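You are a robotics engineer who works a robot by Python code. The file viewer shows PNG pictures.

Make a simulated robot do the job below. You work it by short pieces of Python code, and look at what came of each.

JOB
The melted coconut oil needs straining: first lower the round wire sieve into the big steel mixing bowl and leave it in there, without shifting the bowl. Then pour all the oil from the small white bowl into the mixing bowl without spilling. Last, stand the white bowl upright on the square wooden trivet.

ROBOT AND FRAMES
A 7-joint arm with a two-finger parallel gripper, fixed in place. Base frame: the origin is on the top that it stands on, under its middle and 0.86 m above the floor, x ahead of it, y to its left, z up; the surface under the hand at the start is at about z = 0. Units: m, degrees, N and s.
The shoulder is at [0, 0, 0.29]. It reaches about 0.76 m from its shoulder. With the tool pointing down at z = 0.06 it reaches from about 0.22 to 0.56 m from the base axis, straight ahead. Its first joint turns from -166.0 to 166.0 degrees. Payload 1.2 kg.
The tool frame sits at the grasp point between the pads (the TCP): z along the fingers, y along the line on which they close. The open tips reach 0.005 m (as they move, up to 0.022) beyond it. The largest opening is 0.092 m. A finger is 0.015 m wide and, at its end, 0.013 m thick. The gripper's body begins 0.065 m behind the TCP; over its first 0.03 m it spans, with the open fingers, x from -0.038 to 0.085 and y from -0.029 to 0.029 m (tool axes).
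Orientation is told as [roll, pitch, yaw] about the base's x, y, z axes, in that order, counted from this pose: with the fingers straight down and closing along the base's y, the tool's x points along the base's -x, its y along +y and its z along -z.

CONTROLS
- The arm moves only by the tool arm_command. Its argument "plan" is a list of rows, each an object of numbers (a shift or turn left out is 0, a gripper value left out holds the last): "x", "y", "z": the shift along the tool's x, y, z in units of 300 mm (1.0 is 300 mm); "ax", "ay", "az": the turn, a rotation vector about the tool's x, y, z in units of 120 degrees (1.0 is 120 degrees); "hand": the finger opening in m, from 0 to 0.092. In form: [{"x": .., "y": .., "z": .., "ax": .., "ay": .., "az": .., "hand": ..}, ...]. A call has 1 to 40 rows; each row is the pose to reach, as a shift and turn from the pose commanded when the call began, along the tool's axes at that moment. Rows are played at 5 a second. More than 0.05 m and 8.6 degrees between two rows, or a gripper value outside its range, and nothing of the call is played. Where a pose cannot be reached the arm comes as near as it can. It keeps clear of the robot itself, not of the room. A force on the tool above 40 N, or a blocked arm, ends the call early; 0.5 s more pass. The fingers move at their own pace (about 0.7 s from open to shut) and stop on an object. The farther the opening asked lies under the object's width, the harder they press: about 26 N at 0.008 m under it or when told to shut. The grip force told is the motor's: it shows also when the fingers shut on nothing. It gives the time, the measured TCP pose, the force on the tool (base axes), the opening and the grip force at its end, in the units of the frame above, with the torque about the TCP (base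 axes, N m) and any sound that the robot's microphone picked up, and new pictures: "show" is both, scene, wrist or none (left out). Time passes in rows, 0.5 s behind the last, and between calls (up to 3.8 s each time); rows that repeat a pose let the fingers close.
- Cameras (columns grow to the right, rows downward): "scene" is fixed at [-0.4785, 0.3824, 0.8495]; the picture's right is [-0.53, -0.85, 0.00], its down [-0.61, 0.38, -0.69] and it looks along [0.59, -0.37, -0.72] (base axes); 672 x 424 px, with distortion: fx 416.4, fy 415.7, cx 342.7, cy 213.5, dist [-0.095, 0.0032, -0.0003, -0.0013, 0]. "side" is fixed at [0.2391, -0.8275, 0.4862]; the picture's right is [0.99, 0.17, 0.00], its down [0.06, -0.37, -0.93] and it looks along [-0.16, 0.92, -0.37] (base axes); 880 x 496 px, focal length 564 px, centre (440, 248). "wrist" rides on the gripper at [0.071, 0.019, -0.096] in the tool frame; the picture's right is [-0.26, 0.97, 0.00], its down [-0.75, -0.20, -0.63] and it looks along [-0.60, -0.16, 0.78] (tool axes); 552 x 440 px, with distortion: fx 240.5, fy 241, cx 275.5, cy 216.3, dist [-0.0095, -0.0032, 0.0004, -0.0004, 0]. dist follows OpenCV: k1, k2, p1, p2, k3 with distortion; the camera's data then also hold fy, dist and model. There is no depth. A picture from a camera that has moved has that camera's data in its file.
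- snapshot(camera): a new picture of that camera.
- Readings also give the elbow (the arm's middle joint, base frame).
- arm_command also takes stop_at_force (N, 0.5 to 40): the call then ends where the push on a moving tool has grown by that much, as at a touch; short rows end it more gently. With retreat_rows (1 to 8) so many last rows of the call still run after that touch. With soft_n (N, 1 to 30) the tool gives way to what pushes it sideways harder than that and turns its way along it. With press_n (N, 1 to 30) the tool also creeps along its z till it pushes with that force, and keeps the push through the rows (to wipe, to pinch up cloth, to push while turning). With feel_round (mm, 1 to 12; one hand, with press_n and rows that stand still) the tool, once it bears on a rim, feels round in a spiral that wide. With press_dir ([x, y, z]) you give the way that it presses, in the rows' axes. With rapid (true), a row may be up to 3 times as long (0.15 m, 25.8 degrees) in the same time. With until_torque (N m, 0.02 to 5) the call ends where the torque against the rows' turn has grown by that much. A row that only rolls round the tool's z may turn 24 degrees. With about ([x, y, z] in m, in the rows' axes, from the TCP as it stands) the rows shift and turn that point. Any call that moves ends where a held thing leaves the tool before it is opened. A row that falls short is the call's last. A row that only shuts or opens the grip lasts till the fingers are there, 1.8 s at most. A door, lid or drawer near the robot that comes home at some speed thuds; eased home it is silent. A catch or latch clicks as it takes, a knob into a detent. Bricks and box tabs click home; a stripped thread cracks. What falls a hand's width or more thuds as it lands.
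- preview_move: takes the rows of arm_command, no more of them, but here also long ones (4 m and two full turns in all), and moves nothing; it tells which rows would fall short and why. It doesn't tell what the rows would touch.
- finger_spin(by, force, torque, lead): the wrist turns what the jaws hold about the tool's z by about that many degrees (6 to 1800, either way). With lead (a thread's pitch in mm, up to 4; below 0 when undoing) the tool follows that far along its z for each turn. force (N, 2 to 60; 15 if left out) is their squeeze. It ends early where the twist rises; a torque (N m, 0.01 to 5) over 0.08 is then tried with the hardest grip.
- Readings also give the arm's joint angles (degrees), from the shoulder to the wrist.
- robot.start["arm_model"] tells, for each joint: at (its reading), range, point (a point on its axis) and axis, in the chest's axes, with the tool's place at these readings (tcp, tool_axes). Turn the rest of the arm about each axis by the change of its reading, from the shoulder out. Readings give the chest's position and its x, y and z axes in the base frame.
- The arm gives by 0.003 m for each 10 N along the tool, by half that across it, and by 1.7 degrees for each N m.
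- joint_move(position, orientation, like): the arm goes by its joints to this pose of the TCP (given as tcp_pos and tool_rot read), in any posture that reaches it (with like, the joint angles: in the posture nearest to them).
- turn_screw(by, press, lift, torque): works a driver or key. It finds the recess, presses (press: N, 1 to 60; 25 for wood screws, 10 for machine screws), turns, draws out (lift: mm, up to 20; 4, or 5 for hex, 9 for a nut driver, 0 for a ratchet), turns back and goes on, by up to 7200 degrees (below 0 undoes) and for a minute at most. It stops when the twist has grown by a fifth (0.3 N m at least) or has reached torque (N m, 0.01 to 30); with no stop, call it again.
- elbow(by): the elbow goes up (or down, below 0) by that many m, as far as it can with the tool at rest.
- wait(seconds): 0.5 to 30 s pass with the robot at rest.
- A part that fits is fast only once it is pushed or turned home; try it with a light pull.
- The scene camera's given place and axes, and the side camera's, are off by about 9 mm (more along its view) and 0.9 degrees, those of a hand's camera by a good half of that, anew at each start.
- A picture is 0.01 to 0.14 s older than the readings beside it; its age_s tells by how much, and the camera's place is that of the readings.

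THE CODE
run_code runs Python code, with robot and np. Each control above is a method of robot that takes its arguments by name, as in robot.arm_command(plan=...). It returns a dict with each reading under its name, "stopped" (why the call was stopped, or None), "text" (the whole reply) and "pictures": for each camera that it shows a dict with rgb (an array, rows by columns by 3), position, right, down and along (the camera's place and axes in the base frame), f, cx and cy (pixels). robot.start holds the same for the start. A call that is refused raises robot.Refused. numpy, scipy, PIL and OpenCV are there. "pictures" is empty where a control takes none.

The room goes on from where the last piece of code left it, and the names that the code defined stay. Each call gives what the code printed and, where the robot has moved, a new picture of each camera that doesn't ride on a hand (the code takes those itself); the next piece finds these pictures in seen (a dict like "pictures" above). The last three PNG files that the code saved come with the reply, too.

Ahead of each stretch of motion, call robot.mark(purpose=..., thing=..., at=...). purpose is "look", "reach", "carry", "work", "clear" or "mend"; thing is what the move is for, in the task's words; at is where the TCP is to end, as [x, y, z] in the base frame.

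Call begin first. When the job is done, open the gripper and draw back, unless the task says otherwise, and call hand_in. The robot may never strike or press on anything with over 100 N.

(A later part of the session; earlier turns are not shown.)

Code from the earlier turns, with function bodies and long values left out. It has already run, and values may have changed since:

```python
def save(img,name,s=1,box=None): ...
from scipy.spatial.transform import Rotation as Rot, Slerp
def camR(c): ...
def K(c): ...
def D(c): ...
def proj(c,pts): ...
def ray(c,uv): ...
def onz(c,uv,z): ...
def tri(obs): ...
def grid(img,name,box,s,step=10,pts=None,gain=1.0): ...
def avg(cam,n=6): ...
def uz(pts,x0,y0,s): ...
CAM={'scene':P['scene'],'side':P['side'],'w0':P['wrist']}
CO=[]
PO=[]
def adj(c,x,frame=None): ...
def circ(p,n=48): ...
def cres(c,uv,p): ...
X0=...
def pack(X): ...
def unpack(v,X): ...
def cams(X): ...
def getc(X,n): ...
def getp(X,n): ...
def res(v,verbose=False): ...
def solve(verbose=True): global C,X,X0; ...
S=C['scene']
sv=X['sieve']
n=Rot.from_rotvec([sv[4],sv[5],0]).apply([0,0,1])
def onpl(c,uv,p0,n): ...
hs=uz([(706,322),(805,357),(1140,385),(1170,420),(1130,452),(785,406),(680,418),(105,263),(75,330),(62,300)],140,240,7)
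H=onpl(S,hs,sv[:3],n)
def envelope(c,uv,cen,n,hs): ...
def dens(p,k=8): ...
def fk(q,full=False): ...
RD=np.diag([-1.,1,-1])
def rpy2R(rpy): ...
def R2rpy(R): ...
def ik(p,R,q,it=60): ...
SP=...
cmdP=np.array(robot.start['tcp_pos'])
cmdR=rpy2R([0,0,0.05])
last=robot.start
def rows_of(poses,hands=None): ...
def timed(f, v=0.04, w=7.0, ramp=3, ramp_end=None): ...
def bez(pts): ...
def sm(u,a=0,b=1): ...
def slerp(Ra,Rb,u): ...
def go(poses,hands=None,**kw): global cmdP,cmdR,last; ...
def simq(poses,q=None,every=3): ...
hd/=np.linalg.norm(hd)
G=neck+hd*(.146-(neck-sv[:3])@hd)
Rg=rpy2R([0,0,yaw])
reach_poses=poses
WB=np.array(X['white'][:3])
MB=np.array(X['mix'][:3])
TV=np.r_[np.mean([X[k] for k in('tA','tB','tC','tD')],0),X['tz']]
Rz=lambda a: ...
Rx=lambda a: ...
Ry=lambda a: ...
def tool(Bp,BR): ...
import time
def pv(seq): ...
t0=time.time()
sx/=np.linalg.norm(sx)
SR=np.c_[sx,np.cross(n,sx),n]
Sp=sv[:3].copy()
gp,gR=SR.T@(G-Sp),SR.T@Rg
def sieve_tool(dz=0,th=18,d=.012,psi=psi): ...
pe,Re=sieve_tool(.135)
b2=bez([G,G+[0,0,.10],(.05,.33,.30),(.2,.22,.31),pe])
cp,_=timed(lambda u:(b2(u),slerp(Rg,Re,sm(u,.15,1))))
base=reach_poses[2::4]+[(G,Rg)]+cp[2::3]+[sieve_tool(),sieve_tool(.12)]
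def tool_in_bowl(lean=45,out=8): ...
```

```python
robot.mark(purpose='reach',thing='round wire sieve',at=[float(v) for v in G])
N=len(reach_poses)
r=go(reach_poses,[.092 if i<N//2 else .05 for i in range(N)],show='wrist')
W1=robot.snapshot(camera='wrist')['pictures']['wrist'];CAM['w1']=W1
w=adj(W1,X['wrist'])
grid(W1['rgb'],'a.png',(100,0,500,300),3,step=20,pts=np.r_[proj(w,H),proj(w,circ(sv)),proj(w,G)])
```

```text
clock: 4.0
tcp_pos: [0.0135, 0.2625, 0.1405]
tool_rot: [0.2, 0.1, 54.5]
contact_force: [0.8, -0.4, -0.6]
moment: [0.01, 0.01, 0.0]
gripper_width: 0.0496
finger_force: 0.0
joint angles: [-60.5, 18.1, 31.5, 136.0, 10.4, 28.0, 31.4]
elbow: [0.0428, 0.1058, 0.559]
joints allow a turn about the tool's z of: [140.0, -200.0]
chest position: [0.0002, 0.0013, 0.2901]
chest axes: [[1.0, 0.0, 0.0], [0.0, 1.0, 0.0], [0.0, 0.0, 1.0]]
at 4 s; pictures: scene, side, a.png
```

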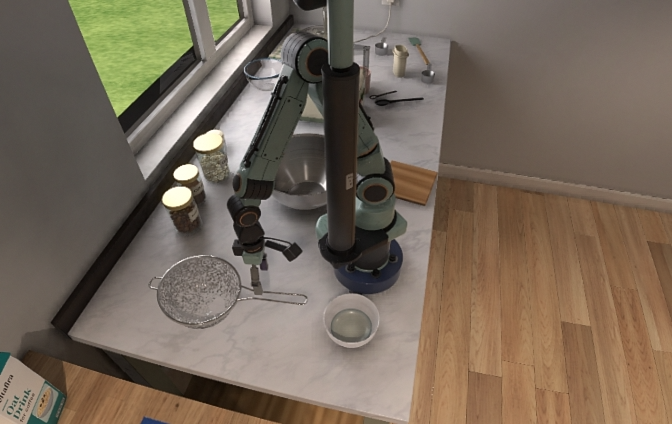

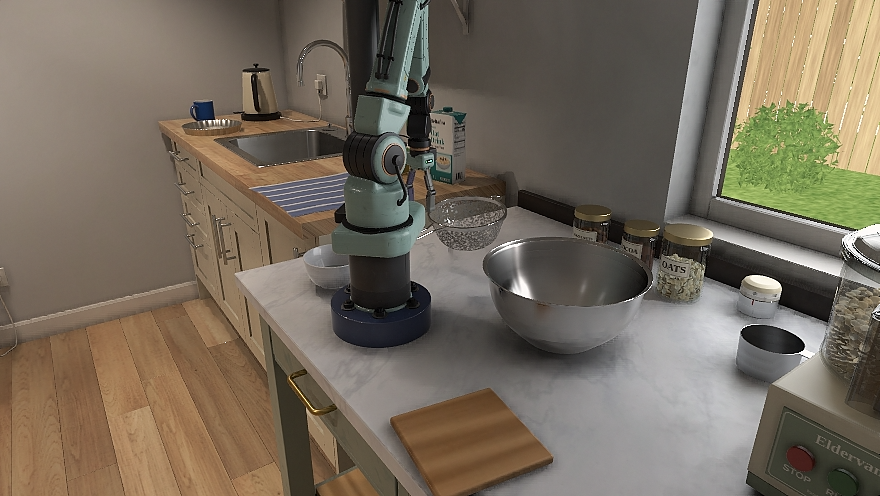

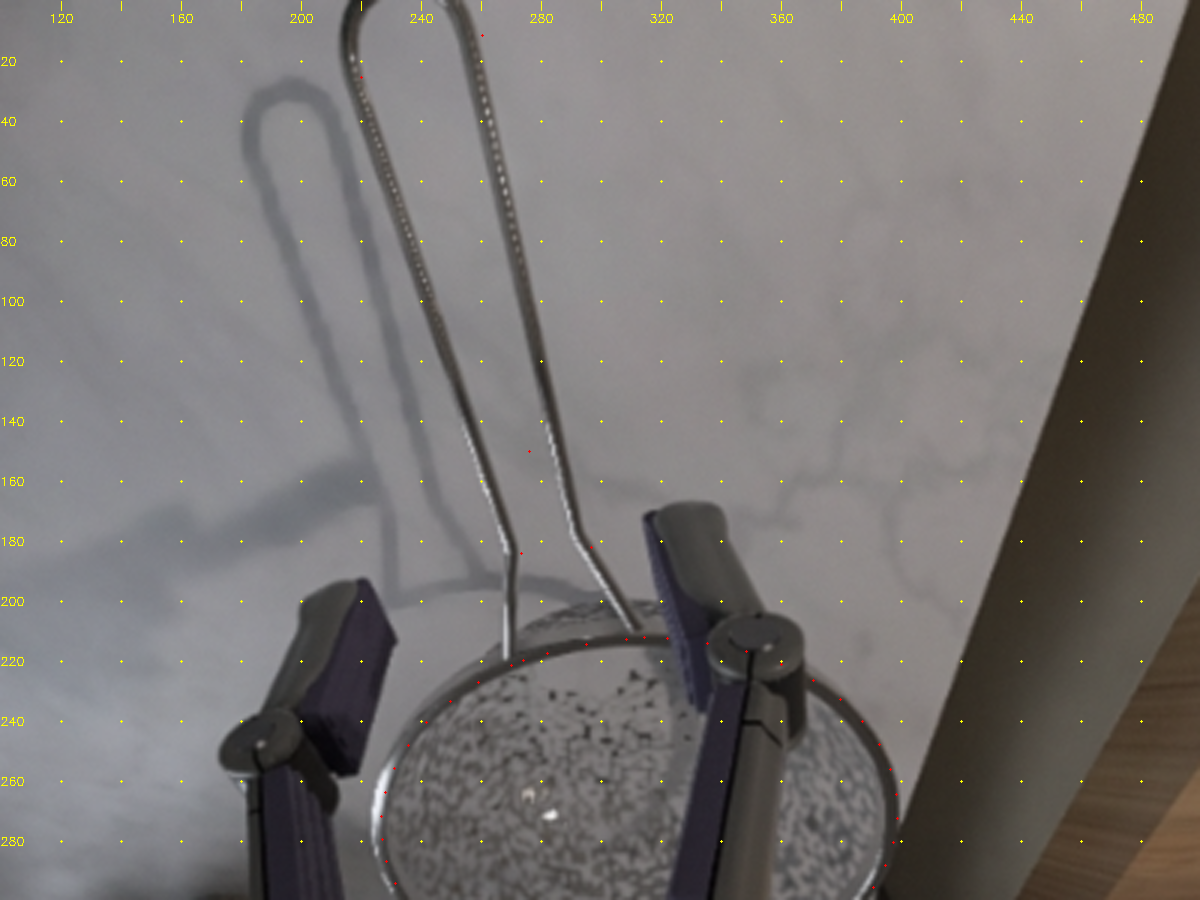

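```python
wl=onpl(w,uz([(352,60),(425,290),(512,550)],100,0,3),sv[:3],n);wr=onpl(w,uz([(470,45),(527,300),(578,538)],100,0,3),sv[:3],n)
print(wl,wr)
print((wl-G)@Rg,(wr-G)@Rg)
pm,Rm=np.array(last['tcp_pos']),rpy2R(last['tool_rot'])
# finger tip corners (camera side, x=+0.0075) in tool frame
for cam in (w,W1):
    q=onpl(cam,uz([(366,580),(645,514)],100,0,3),pm+Rm@[.0075,0,0],Rm[:,0]);print((q-pm)@Rm)
    q=onpl(cam,uz([(397,640)],100,0,3),pm+Rm@[-.0075,0,0],Rm[:,0]);print((q-pm)@Rm)
print(tri([(S,hs[1]),(w,uz([(512,550)],100,0,3)[0])]),tri([(S,hs[5]),(w,uz([(578,538)],100,0,3)[0])]))
```

```text
[[-0.0235  0.1876  0.0567]
 [ 0.0003  0.2213  0.0611]
 [ 0.0366  0.2746  0.0681]] [[-0.0395  0.2039  0.0574]
 [-0.0125  0.2398  0.0622]
 [ 0.0227  0.2857  0.0684]]
[[ 0.0814 -0.0129  0.009 ]
 [ 0.0402 -0.0128  0.0045]
 [-0.0243 -0.0113 -0.0024]] [[ 0.0775  0.0096  0.0082]
 [ 0.0325  0.0084  0.0034]
 [-0.0252  0.0064 -0.0028]]
[[ 0.0075 -0.0306  0.0199]
 [ 0.0075  0.0221  0.0197]]
[[-0.0075 -0.0304  0.0201]]
[[ 0.0075 -0.0307  0.0187]
 [ 0.0075  0.0228  0.0186]]
[[-0.0075 -0.0303  0.0186]]
(array([0.039 , 0.2764, 0.0633]), [array([0., 0.]), array([-0. ,  0.1])]) (array([0.026 , 0.2889, 0.0619]), [array([0.3, 0.2]), array([-0.2,  0.9])])
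at 4 s; pictures: none, as the robot has not moved
```

```python
PO+= [('n1','scene',hs[1]),('n1','w1',uz([(512,550)],100,0,3)[0]),('n2','scene',hs[5]),('n2','w1',uz([(578,538)],100,0,3)[0]),
      ('r1','scene',hs[0]),('r1','w1',uz([(507,662)],100,0,3)[0]),('r2','scene',hs[6]),('r2','w1',uz([(643,638)],100,0,3)[0])]
X0=dict(X0);X0['n1']=H[1].copy();X0['n2']=H[5].copy();X0['r1']=H[0].copy();X0['r2']=H[6].copy();X0['fing']=np.array([.005,.017,.001])
CO.append(('sieve','w1',uz([(395,890),(378,820),(392,760),(430,712),(480,676),(560,646),(630,638),(830,690),(875,740),(895,810),(880,875)],100,0,3)))
FO=[('w0',np.array(robot.start['tcp_pos']),rpy2R(robot.start['tool_rot']),.046,0,uz([(358,436),(729,351)],0,0,2)),('w1',pm,Rm,.0248,1,uz([(366,580),(645,514)],100,0,3))]
res0=res
def res(v,verbose=False):
    Xx=unpack(v,X0);Cc=cams(Xx);out=[res0(v,verbose),(Xx['fing']-[.005,.017,.0005])/[.001,.003,.001]*.5]
    for c,p,R,hw,k,uv in FO:
        h=hw+Xx['fing'][2]
        r=(proj(Cc[c],[p+R@[.0075,s*h,Xx['fing'][k]] for s in(-1,1)])-uv).ravel();out.append(r*.4)
        if verbose: print('fing',r)
    return np.concatenate(out)
solve(False)
w=C['w1'];sv=X['sieve'];n=Rot.from_rotvec([sv[4],sv[5],0]).apply([0,0,1])
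wl=onpl(w,uz([(352,60),(425,290),(512,550)],100,0,3),sv[:3],n);wr=onpl(w,uz([(470,45),(527,300),(578,538)],100,0,3),sv[:3],n)
print((wl-G)@Rg,(wr-G)@Rg);print(res(pack(X))[-8:]/.4)
```

```text
scene [ 0.0068  0.0082 -0.0021  0.0123 -0.0026  0.0018] [0.0035 0.0031 0.002  0.0029 0.0034 0.0023]
side [ 0.0073 -0.0032  0.001   0.0103  0.0031  0.0025] [0.0028 0.0021 0.0019 0.0021 0.0028 0.0019]
wrist [ 0.0032 -0.003   0.0029  0.0031  0.0035  0.0026] [0.0005 0.0008 0.0011 0.0024 0.003  0.0025]
sieve [ 0.0964  0.379   0.0806  0.0886  0.0966 -0.05  ] [0.001  0.0008 0.001  0.0004 0.0061 0.0068]
white [-0.1296  0.1311  0.0606  0.0599] [0.0008 0.0011 0.0009 0.0005]
plate [0.0447 0.0844] [0.0007 0.0004]
mix [0.3002 0.0046 0.125  0.1302] [0.0007 0.0009 0.0008 0.0003]
mixb [0.0564] [0.0005]
tz [0.0099] [0.001]
haz [0.3674 0.3379 0.1131] [0.0015 0.0016 0.0018]
coc [0.4604 0.2883 0.1024] [0.0016 0.0017 0.0018]
oat [0.5241 0.1969 0.1267] [0.0016 0.0018 0.0016]
cup [ 0.6014 -0.038   0.052 ] [0.0015 0.0021 0.0016]
tA [ 0.0806 -0.2552] [0.0011 0.0014]
tB [ 0.2012 -0.1673] [0.0011 0.0016]
tC [ 0.2872 -0.2886] [0.0013 0.0017]
tD [ 0.1658 -0.3781] [0.0017 0.0023]
c1 [-0.3537  0.1416] [0.0014 0.0019]
n1 [0.0346 0.2768 0.0655] [0.0019 0.0013 0.0035]
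n2 [0.0215 0.2889 0.0636] [0.0016 0.0014 0.0033]
r1 [0.0641 0.2986 0.0678] [0.0022 0.0015 0.0032]
r2 [0.0296 0.3199 0.0735] [0.0014 0.0015 0.0024]
fing [0.0031 0.0206 0.0007] [0.0011 0.0015 0.0005]
[[ 0.0817 -0.0099  0.0096]
 [ 0.0406 -0.0097  0.0052]
 [-0.0237 -0.008  -0.0018]] [[ 0.0779  0.0126  0.0088]
 [ 0.0331  0.0115  0.004 ]
 [-0.0245  0.0097 -0.0022]]
[-1.1596 -1.5745  0.1442 -1.3089  3.1325  0.1508  0.5374  0.9886]
at 4 s; pictures: none, as the robot has not moved
```

```python
G=G+Rg@[0,.001,.0005]
robot.mark(purpose='reach',thing='round wire sieve',at=[float(v) for v in G])
p0=cmdP.copy()
poses,_=timed(lambda u:(p0+(G-p0)*u,Rg),v=.022,ramp=2,ramp_end=3)
r=go(poses+[(G,Rg)]*3,[None]*(len(poses)+1)+[0.0,0.0],show='wrist')
W2=robot.snapshot(camera='wrist')['pictures']['wrist'];save(W2['rgb'],'a.png',2)
```

```text
clock: 6.4
tcp_pos: [0.0143, 0.2615, 0.0666]
tool_rot: [0.2, 0.1, 54.5]
contact_force: [-0.5, -0.5, -0.1]
mean force: [0.09, -0.18, 0.03]
moment: [0.0, -0.05, 0.01]
gripper_width: 0.0252
finger_force: 26.3
joint angles: [-64.5, 35.1, 28.6, 136.4, 16.1, 11.4, 30.8]
elbow: [0.0674, 0.1773, 0.5115]
joints allow a turn about the tool's z of: [140.0, -200.0]
chest position: [0.0002, 0.0013, 0.2901]
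chest axes: [[1.0, 0.0, 0.0], [0.0, 1.0, 0.0], [0.0, 0.0, 1.0]]
at 6 s; pictures: scene, side, a.png
```

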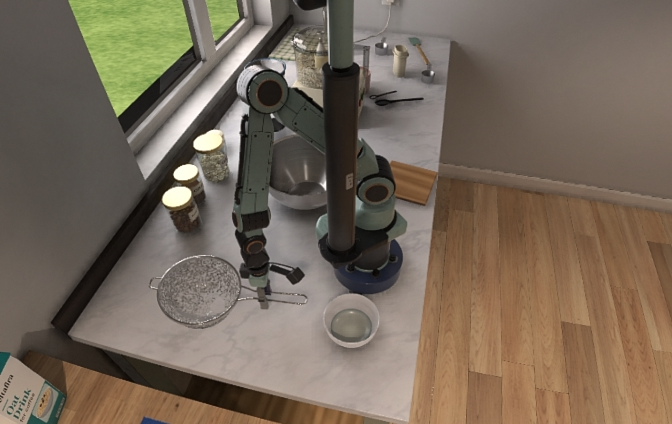

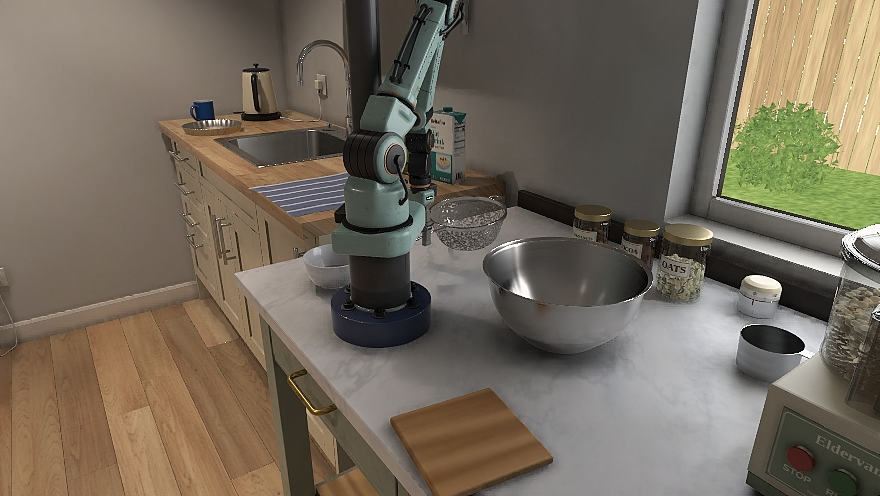

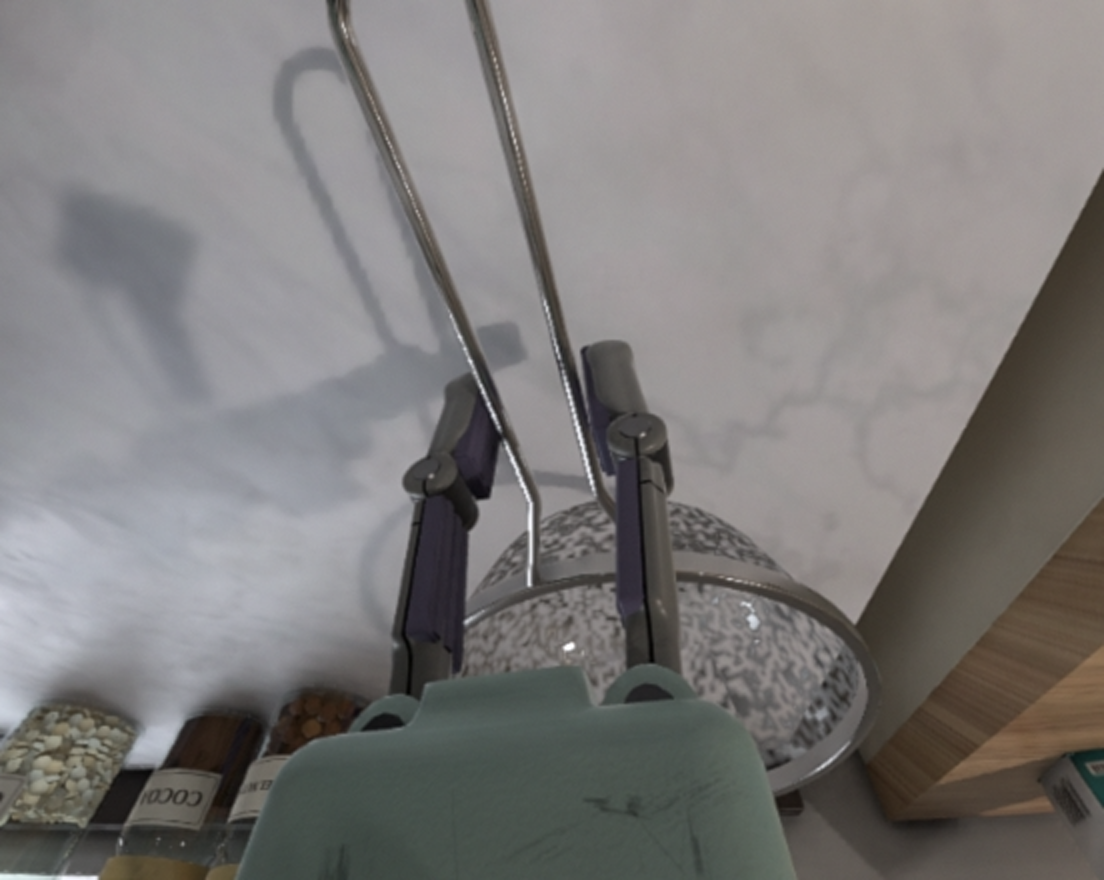

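```python
WB=np.array(X['white'][:3]);MB=np.array(X['mix'][:3]);TV=np.r_[np.mean([X[k] for k in('tA','tB','tC','tD')],0),X['tz']]
sx=hd-n*(hd@n);sx/=np.linalg.norm(sx);SR=np.c_[sx,np.cross(n,sx),n];Sp=sv[:3].copy()
gp,gR=SR.T@(G-Sp),SR.T@Rg;print(gp)
SPh=np.r_[SP,[[s,y,0] for s in np.arange(.09,.236,.012) for y in(-.012,.012)]]
rimpts=circ(X['mix'],90)
from scipy.spatial.distance import cdist
def sieve_clear(p,R):
    Rs=R@gR.T;ps=p-Rs@gp;q=SPh@Rs.T+ps
    jar=min(np.hypot(np.maximum(0,np.hypot(*(q[:,:2]-X[k][:2]).T)-.045),np.maximum(0,q[:,2]-X[k][2])).min() for k in('haz','coc','oat'))
    return ps.round(3),round(q[:,2].min(),3),'jar',round(jar,3),'rim',round(cdist(q,rimpts).min(),3),'mast',round(np.hypot(q[:,0]+.045,q[:,1]-.103).min()-.04,3)
mid=np.array([.075,.275,.235]);Rmid=Rz(-22)@Rg
b2=bez([G,G+[0.0,0.003,.07],(.035,.28,.2),mid])
cp1,_=timed(lambda u:(b2(u),slerp(Rg,Rmid,sm(u,.2,1.0))),v=.03)
pe,Re=sieve_tool(.075)
b3=bez([mid,(.15,.26,.30),pe+[0,0,.12],pe])
cp2,_=timed(lambda u:(b3(u),slerp(Rmid,Re,np.sin(min(1,u/.85)*np.pi/2))),v=.03,w=6.5)
for p,R in cp1+cp2: print(p.round(3),*sieve_clear(p,R))
print(len(cp1),len(cp2),pv(cp1+cp2))
```

```text
[ 0.1448 -0.0005  0.0001]
[0.013 0.262 0.071] [0.097 0.379 0.087] 0.006 jar 0.139 rim 0.211 mast 0.042
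[0.013 0.263 0.086] [0.097 0.38  0.102] 0.021 jar 0.139 rim 0.209 mast 0.043
[0.016 0.265 0.11 ] [0.1   0.382 0.126] 0.045 jar 0.138 rim 0.208 mast 0.045
[0.021 0.268 0.136] [0.109 0.382 0.152] 0.071 jar 0.134 rim 0.205 mast 0.05
[0.028 0.271 0.16 ] [0.124 0.378 0.176] 0.095 jar 0.128 rim 0.199 mast 0.057
[0.036 0.274 0.182] [0.142 0.372 0.197] 0.116 jar 0.117 rim 0.192 mast 0.064
[0.047 0.275 0.202] [0.161 0.364 0.217] 0.136 jar 0.106 rim 0.187 mast 0.072
[0.06  0.276 0.22 ] [0.18  0.356 0.235] 0.155 jar 0.099 rim 0.182 mast 0.079
[0.07  0.275 0.231] [0.192 0.353 0.246] 0.166 jar 0.097 rim 0.18 mast 0.084
[0.075 0.275 0.235] [0.197 0.352 0.25 ] 0.17 jar 0.096 rim 0.18 mast 0.085
[0.077 0.275 0.237] [0.2   0.349 0.251] 0.171 jar 0.094 rim 0.176 mast 0.086
[0.081 0.274 0.24 ] [0.209 0.34  0.253] 0.173 jar 0.09 rim 0.168 mast 0.09
[0.088 0.271 0.246] [0.222 0.325 0.256] 0.176 jar 0.086 rim 0.153 mast 0.095
[0.096 0.268 0.252] [0.235 0.308 0.258] 0.178 jar 0.083 rim 0.138 mast 0.102
[0.104 0.265 0.258] [0.247 0.29  0.26 ] 0.18 jar 0.082 rim 0.122 mast 0.108
[0.112 0.26  0.263] [0.256 0.27  0.262] 0.181 jar 0.083 rim 0.107 mast 0.115
[0.12  0.256 0.268] [0.265 0.25  0.263] 0.182 jar 0.087 rim 0.092 mast 0.122
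[0.128 0.25  0.273] [0.272 0.23  0.263] 0.182 jar 0.092 rim 0.079 mast 0.129
[0.137 0.244 0.278] [0.277 0.209 0.264] 0.182 jar 0.098 rim 0.068 mast 0.137
[0.146 0.237 0.282] [0.281 0.188 0.263] 0.181 jar 0.107 rim 0.061 mast 0.144
[0.155 0.23  0.285] [0.283 0.167 0.263] 0.18 jar 0.118 rim 0.055 mast 0.152
[0.164 0.222 0.288] [0.284 0.146 0.261] 0.178 jar 0.131 rim 0.053 mast 0.161
[0.174 0.213 0.29 ] [0.285 0.125 0.26 ] 0.175 jar 0.145 rim 0.053 mast 0.169
[0.184 0.203 0.291] [0.284 0.104 0.257] 0.172 jar 0.159 rim 0.054 mast 0.179
[0.194 0.192 0.291] [0.283 0.084 0.253] 0.167 jar 0.17 rim 0.055 mast 0.188
[0.206 0.179 0.287] [0.282 0.063 0.246] 0.16 jar 0.176 rim 0.056 mast 0.199
[0.219 0.164 0.277] [0.283 0.041 0.233] 0.148 jar 0.18 rim 0.055 mast 0.206
[0.231 0.149 0.256] [0.289 0.024 0.211] 0.125 jar 0.178 rim 0.049 mast 0.215
[0.236 0.142 0.232] [0.294 0.017 0.187] 0.101 jar 0.17 rim 0.042 mast 0.219
[0.237 0.141 0.216] [0.295 0.016 0.171] 0.085 jar 0.165 rim 0.038 mast 0.219
[0.237 0.14  0.209] [0.295 0.015 0.164] 0.078 jar 0.163 rim 0.036 mast 0.219
10 21 every row is in reach
at 6 s; pictures: scene, side
```

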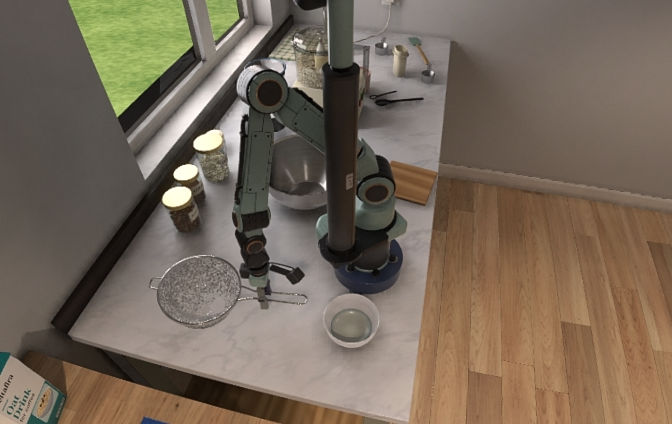

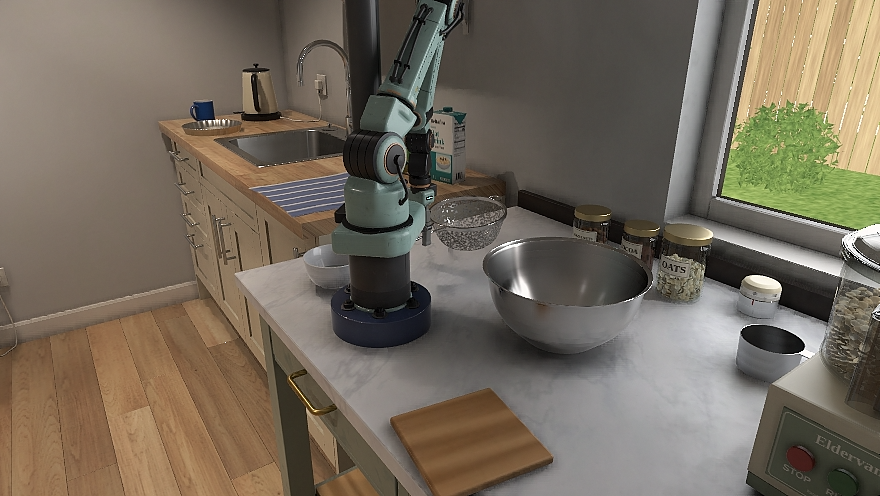

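```python
robot.mark(purpose='carry',thing='round wire sieve',at=[float(v) for v in sieve_tool()[0]])
r=go(cp1)
W3=robot.snapshot(camera='wrist')['pictures']['wrist'];save(np.hstack([W2['rgb'],W3['rgb']]),'a.png',1.3)
def sieve_model_pts():
    p,R=np.array(last['tcp_pos']),rpy2R(last['tool_rot']);Rs=R@gR.T;ps=p-Rs@gp
    return SPh[36*8:]@Rs.T+ps
sd=robot.snapshot(camera='side')['pictures']['side']
grid(sd['rgb'],'b.png',(400,60,620,220),5,pts=proj(C['side'],sieve_model_pts()))
```

```text
clock: 8.9
tcp_pos: [0.0769, 0.2739, 0.2338]
tool_rot: [0.0, 0.3, 32.5]
contact_force: [-0.2, 0.4, -1.1]
moment: [-0.11, 0.12, 0.03]
gripper_width: 0.0252
finger_force: 25.3
joint angles: [-49.3, 5.9, 27.3, 123.4, 4.1, 51.6, 40.7]
elbow: [0.0281, 0.0509, 0.5761]
joints allow a turn about the tool's z of: [130.0, -210.0]
chest position: [0.0002, 0.0013, 0.2901]
chest axes: [[1.0, 0.0, 0.0], [0.0, 1.0, 0.0], [0.0, 0.0, 1.0]]
at 9 s; pictures: scene, side, a.png, b.png
```

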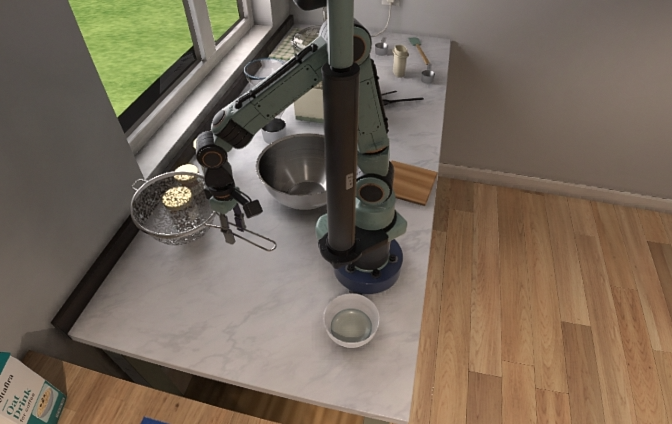

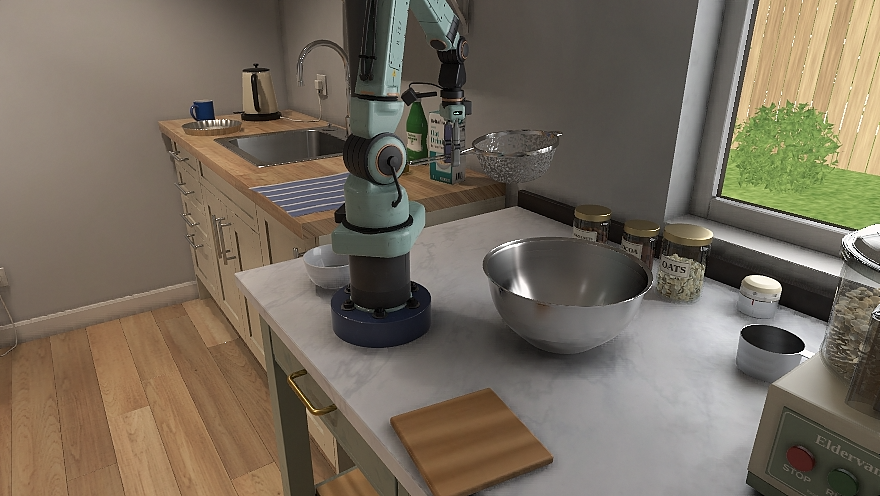

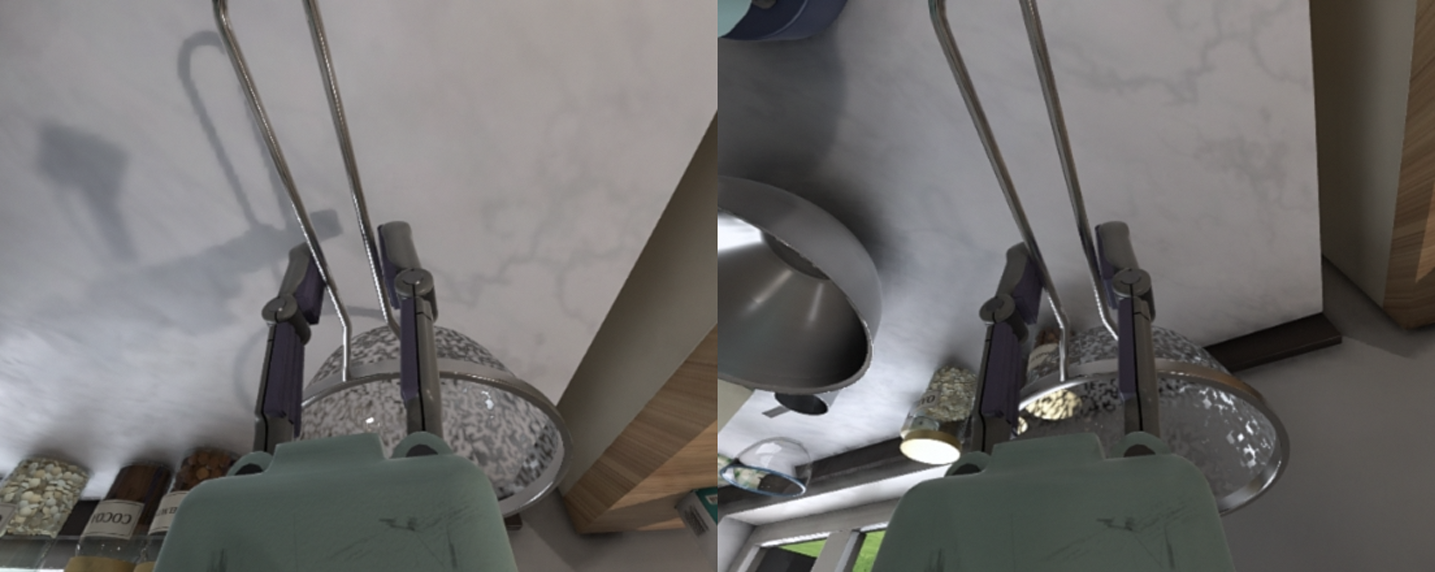

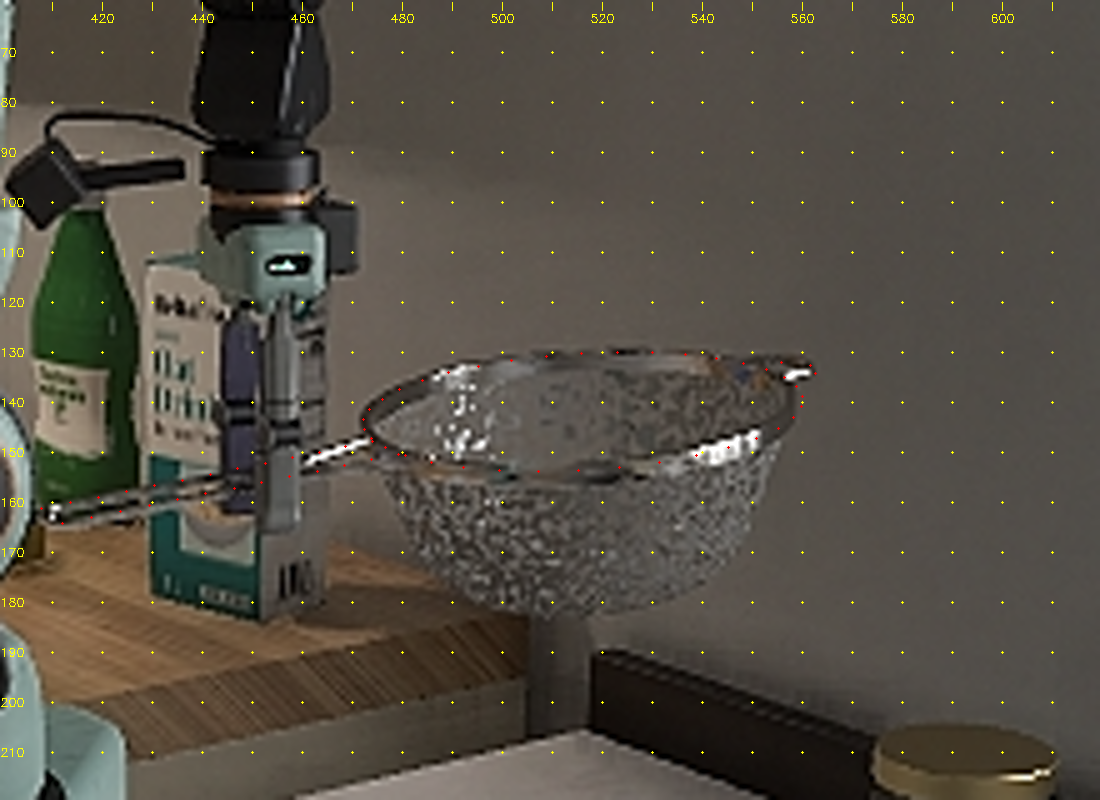

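```python
r=go(cp2)
W4=robot.snapshot(camera='wrist')['pictures']['wrist'];w=adj(W4,X['wrist'])
grid(W4['rgb'],'a.png',(0,0,552,440),2,step=40,pts=np.r_[proj(w,rimpts),proj(w,sieve_model_pts())])
sd=robot.snapshot(camera='side')['pictures']['side']
grid(sd['rgb'],'b.png',(450,140,680,370),4,pts=proj(C['side'],np.r_[sieve_model_pts(),rimpts]))
```

```text
clock: 13.6
tcp_pos: [0.2401, 0.1388, 0.2094]
tool_rot: [-0.6, 24.0, -64.8]
contact_force: [1.1, 0.2, -1.2]
moment: [0.11, 0.08, 0.01]
gripper_width: 0.0252
finger_force: 25.9
joint angles: [-12.0, 11.8, -4.8, 127.4, -33.9, 44.1, 95.2]
elbow: [0.0877, 0.0157, 0.5673]
joints allow a turn about the tool's z of: [70.0, -260.0]
chest position: [0.0002, 0.0013, 0.2901]
chest axes: [[1.0, 0.0, 0.0], [0.0, 1.0, 0.0], [0.0, 0.0, 1.0]]
at 14 s; pictures: scene, side, a.png, b.png
```

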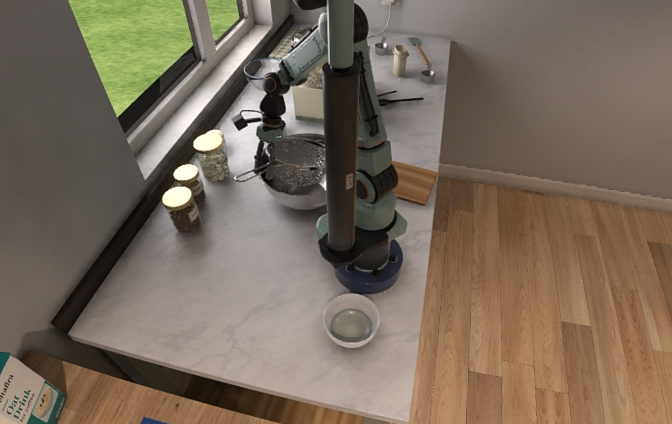

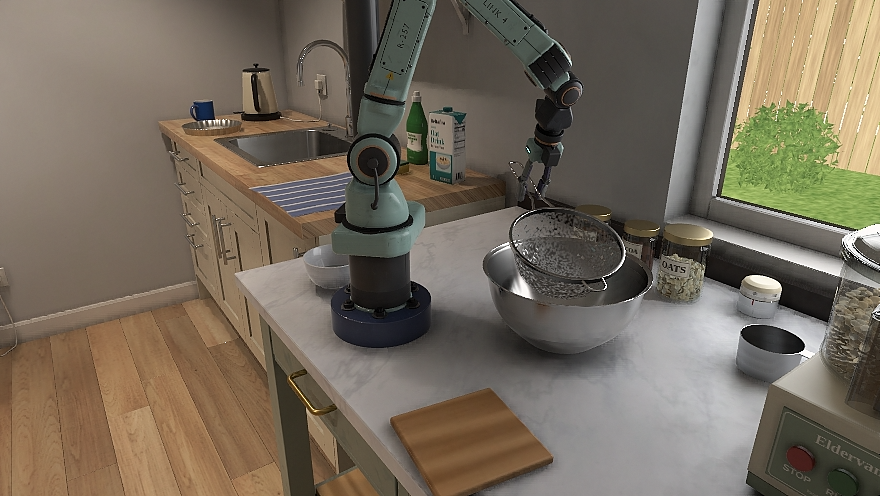

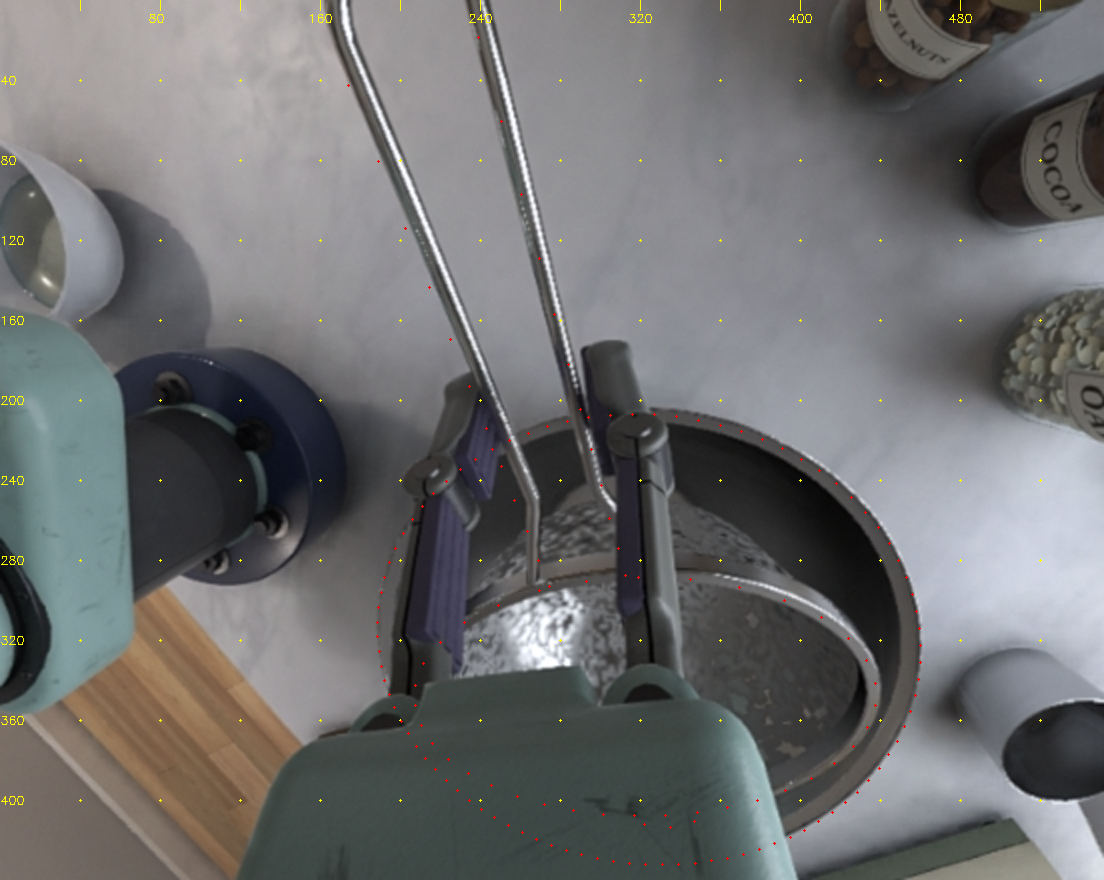

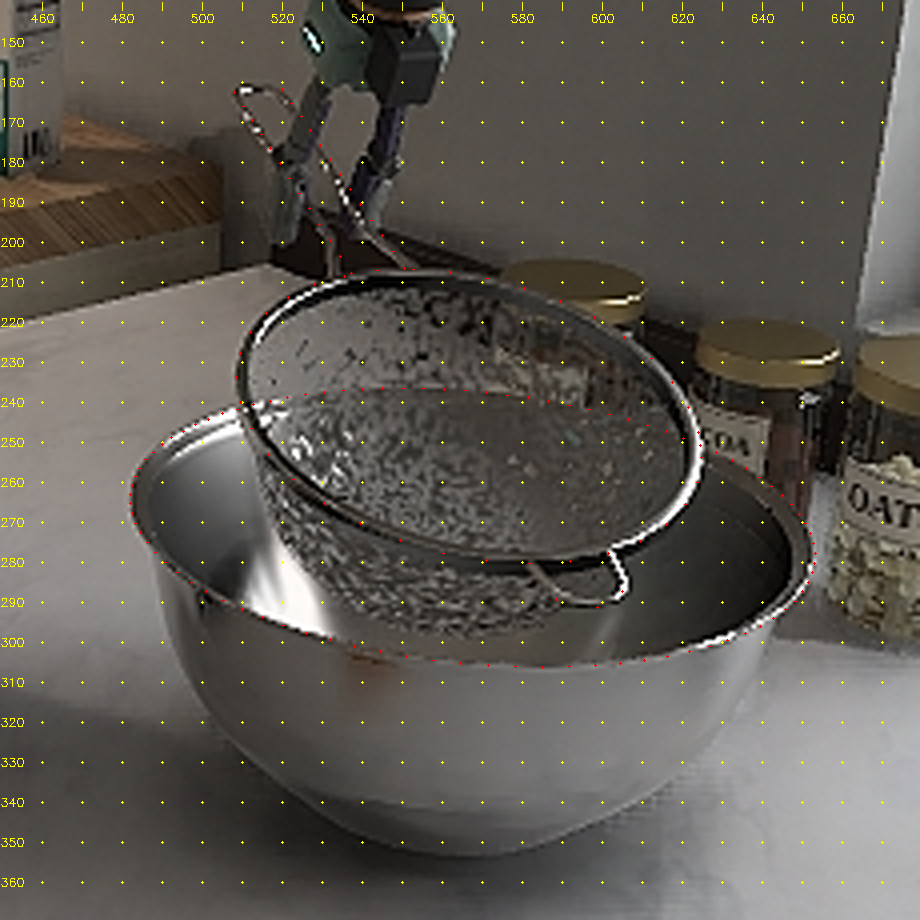

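```python
p0,Ra=cmdP.copy(),cmdR.copy()
pf,Rf=sieve_tool(0.0,19,.014);pf=pf+[-.001,0,0]
L=p0[2]-pf[2]
rem=[.068,.058,.046,.034,.024,.017,.0125,.0095,.0072,.0052,.0037,.0024,.0012,0]
poses=[(pf+(p0-pf)*np.array([1-sm(1-x/L,0,.7)]*2+[x/L]),slerp(Ra,Rf,sm(1-x/L,0,.7))) for x in rem]
r=go(poses,stop_at_force=2.5)
W5=robot.snapshot(camera='wrist')['pictures']['wrist'];w=adj(W5,X['wrist'])
grid(W5['rgb'],'a.png',(0,0,552,440),2,step=40,pts=np.r_[proj(w,rimpts),proj(w,sieve_model_pts())])
sd=robot.snapshot(camera='side')['pictures']['side']
grid(sd['rgb'],'b.png',(450,140,680,370),4,pts=proj(C['side'],np.r_[sieve_model_pts(),rimpts]));print(pf)
```

```text
clock: 16.3
tcp_pos: [0.2366, 0.1412, 0.1561]
tool_rot: [-0.9, 25.0, -65.2]
contact_force: [0.1, 0.4, 1.1]
moment: [0.0, -0.01, 0.01]
gripper_width: 0.0001
finger_force: 21.4
joint angles: [-12.6, 20.7, -4.9, 131.2, -30.4, 32.9, 88.6]
elbow: [0.1283, 0.0262, 0.5501]
joints allow a turn about the tool's z of: [80.0, -260.0]
chest position: [0.0002, 0.0013, 0.2901]
chest axes: [[1.0, 0.0, 0.0], [0.0, 1.0, 0.0], [0.0, 0.0, 1.0]]
stopped in row 7: the held thing left the tool; the commanded pose is now the measured one
STOPPED stopped in row 7: the held thing left the tool; the commanded pose is now the measured one
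[0.2358 0.1415 0.1362]
at 16 s; pictures: scene, side, a.png, b.png
```

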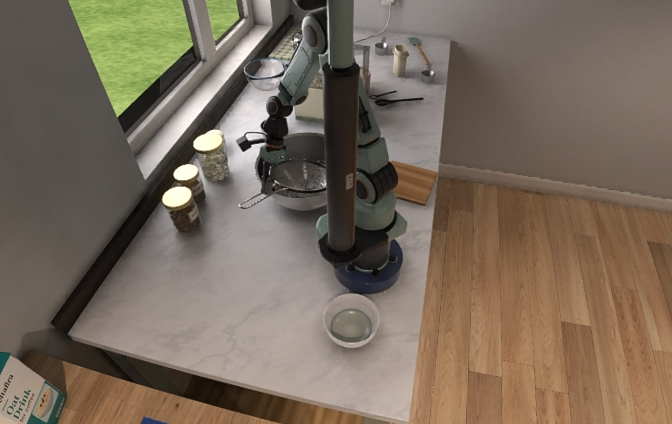

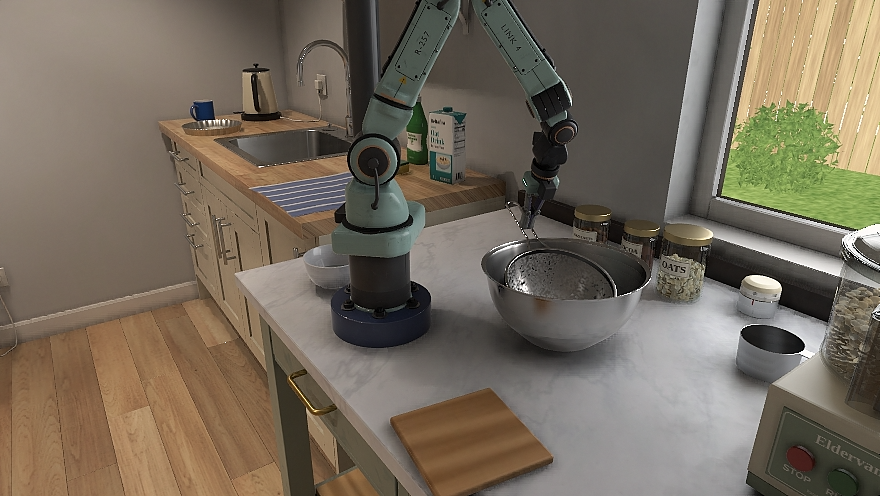

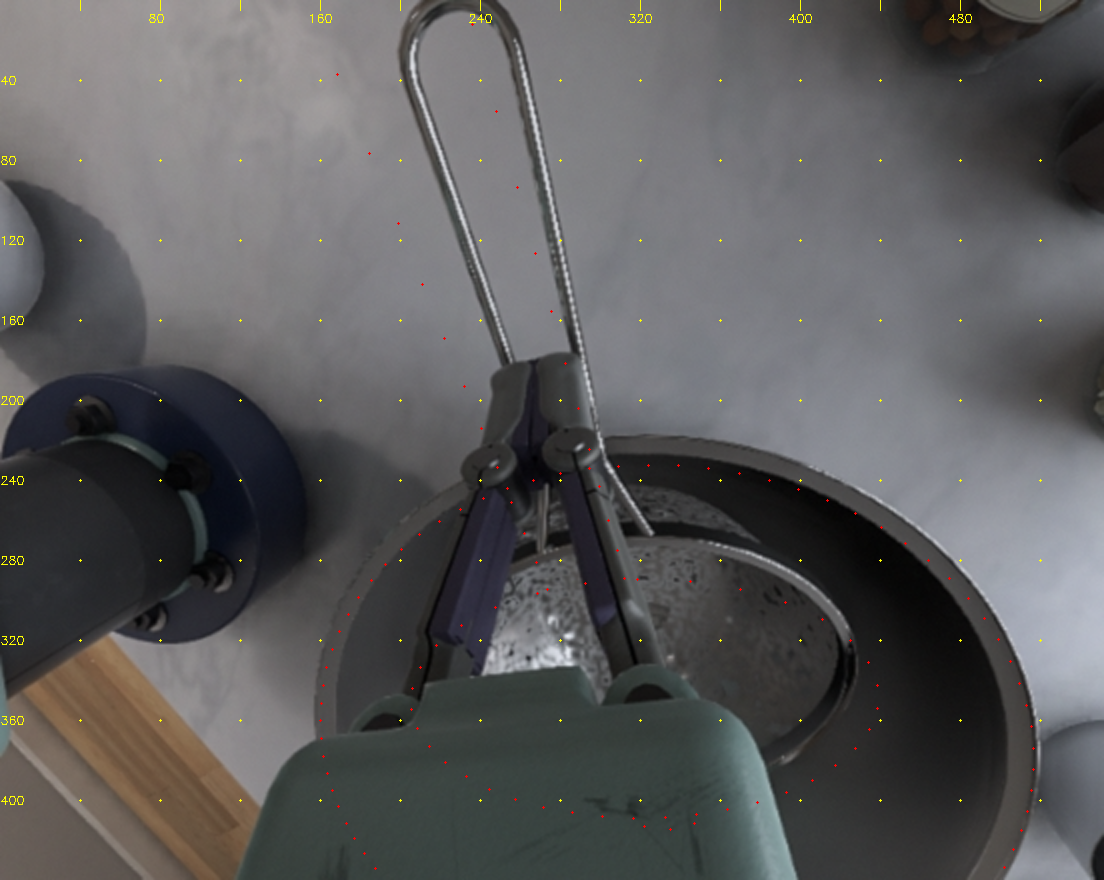

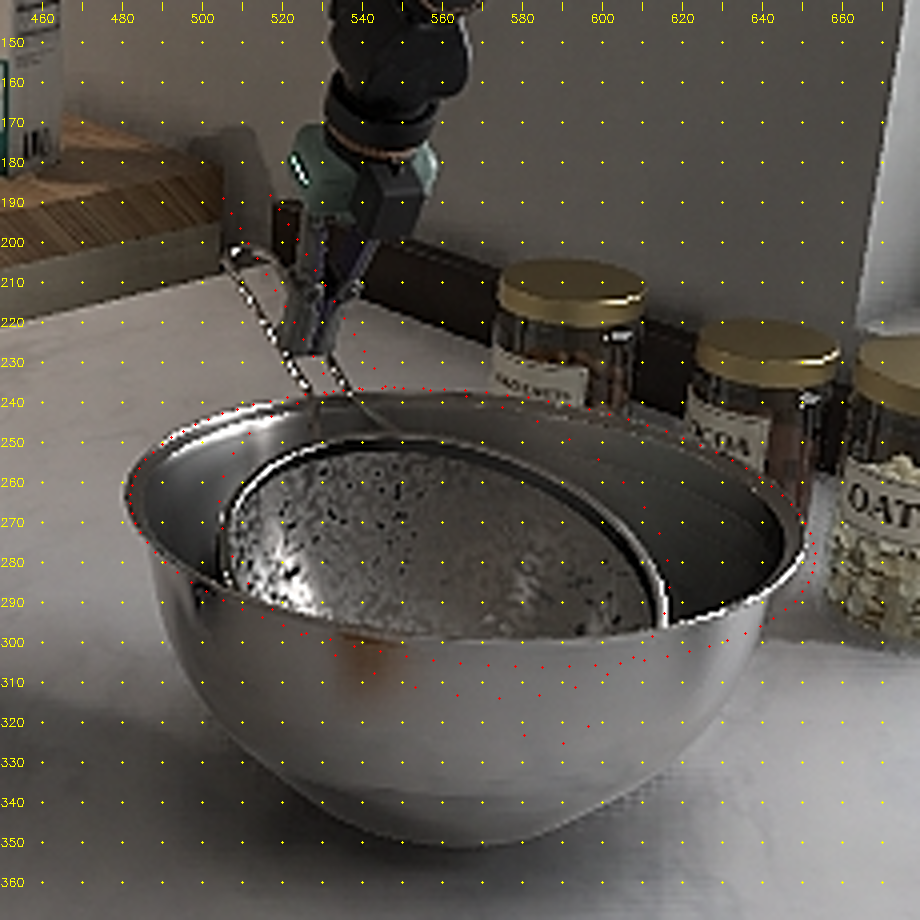

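```python
p0,Ra=cmdP.copy(),cmdR.copy()
robot.mark(purpose='clear',thing='round wire sieve',at=[float(v) for v in p0+[0,0,.06]])
dz=[.001,.0025,.0045,.0065,.0085,.011,.016,.028,.046,.06]
poses=[(p0+np.array([.3*min(z,.011),-.6*min(z,.011),z]),Ra) for z in dz]
r=go(poses,[None]*8+[.032,.032])
W6=robot.snapshot(camera='wrist')['pictures']['wrist'];w=adj(W6,X['wrist'])
grid(W6['rgb'],'a.png',(0,0,552,440),2,step=40,pts=proj(w,rimpts))
sd=robot.snapshot(camera='side')['pictures']['side']
grid(sd['rgb'],'b.png',(450,140,680,370),4,pts=proj(C['side'],rimpts))
```

```text
clock: 18.9
tcp_pos: [0.2395, 0.1356, 0.2129]
tool_rot: [-0.9, 24.9, -65.2]
contact_force: [-0.5, 0.4, -0.5]
moment: [0.01, 0.04, 0.01]
gripper_width: 0.032
finger_force: 0.1
joint angles: [-10.4, 11.6, -4.6, 127.1, -35.1, 45.1, 95.3]
elbow: [0.0887, 0.0179, 0.5698]
joints allow a turn about the tool's z of: [70.0, -260.0]
chest position: [0.0002, 0.0013, 0.2901]
chest axes: [[1.0, 0.0, 0.0], [0.0, 1.0, 0.0], [0.0, 0.0, 1.0]]
at 19 s; pictures: scene, side, a.png, b.png
```

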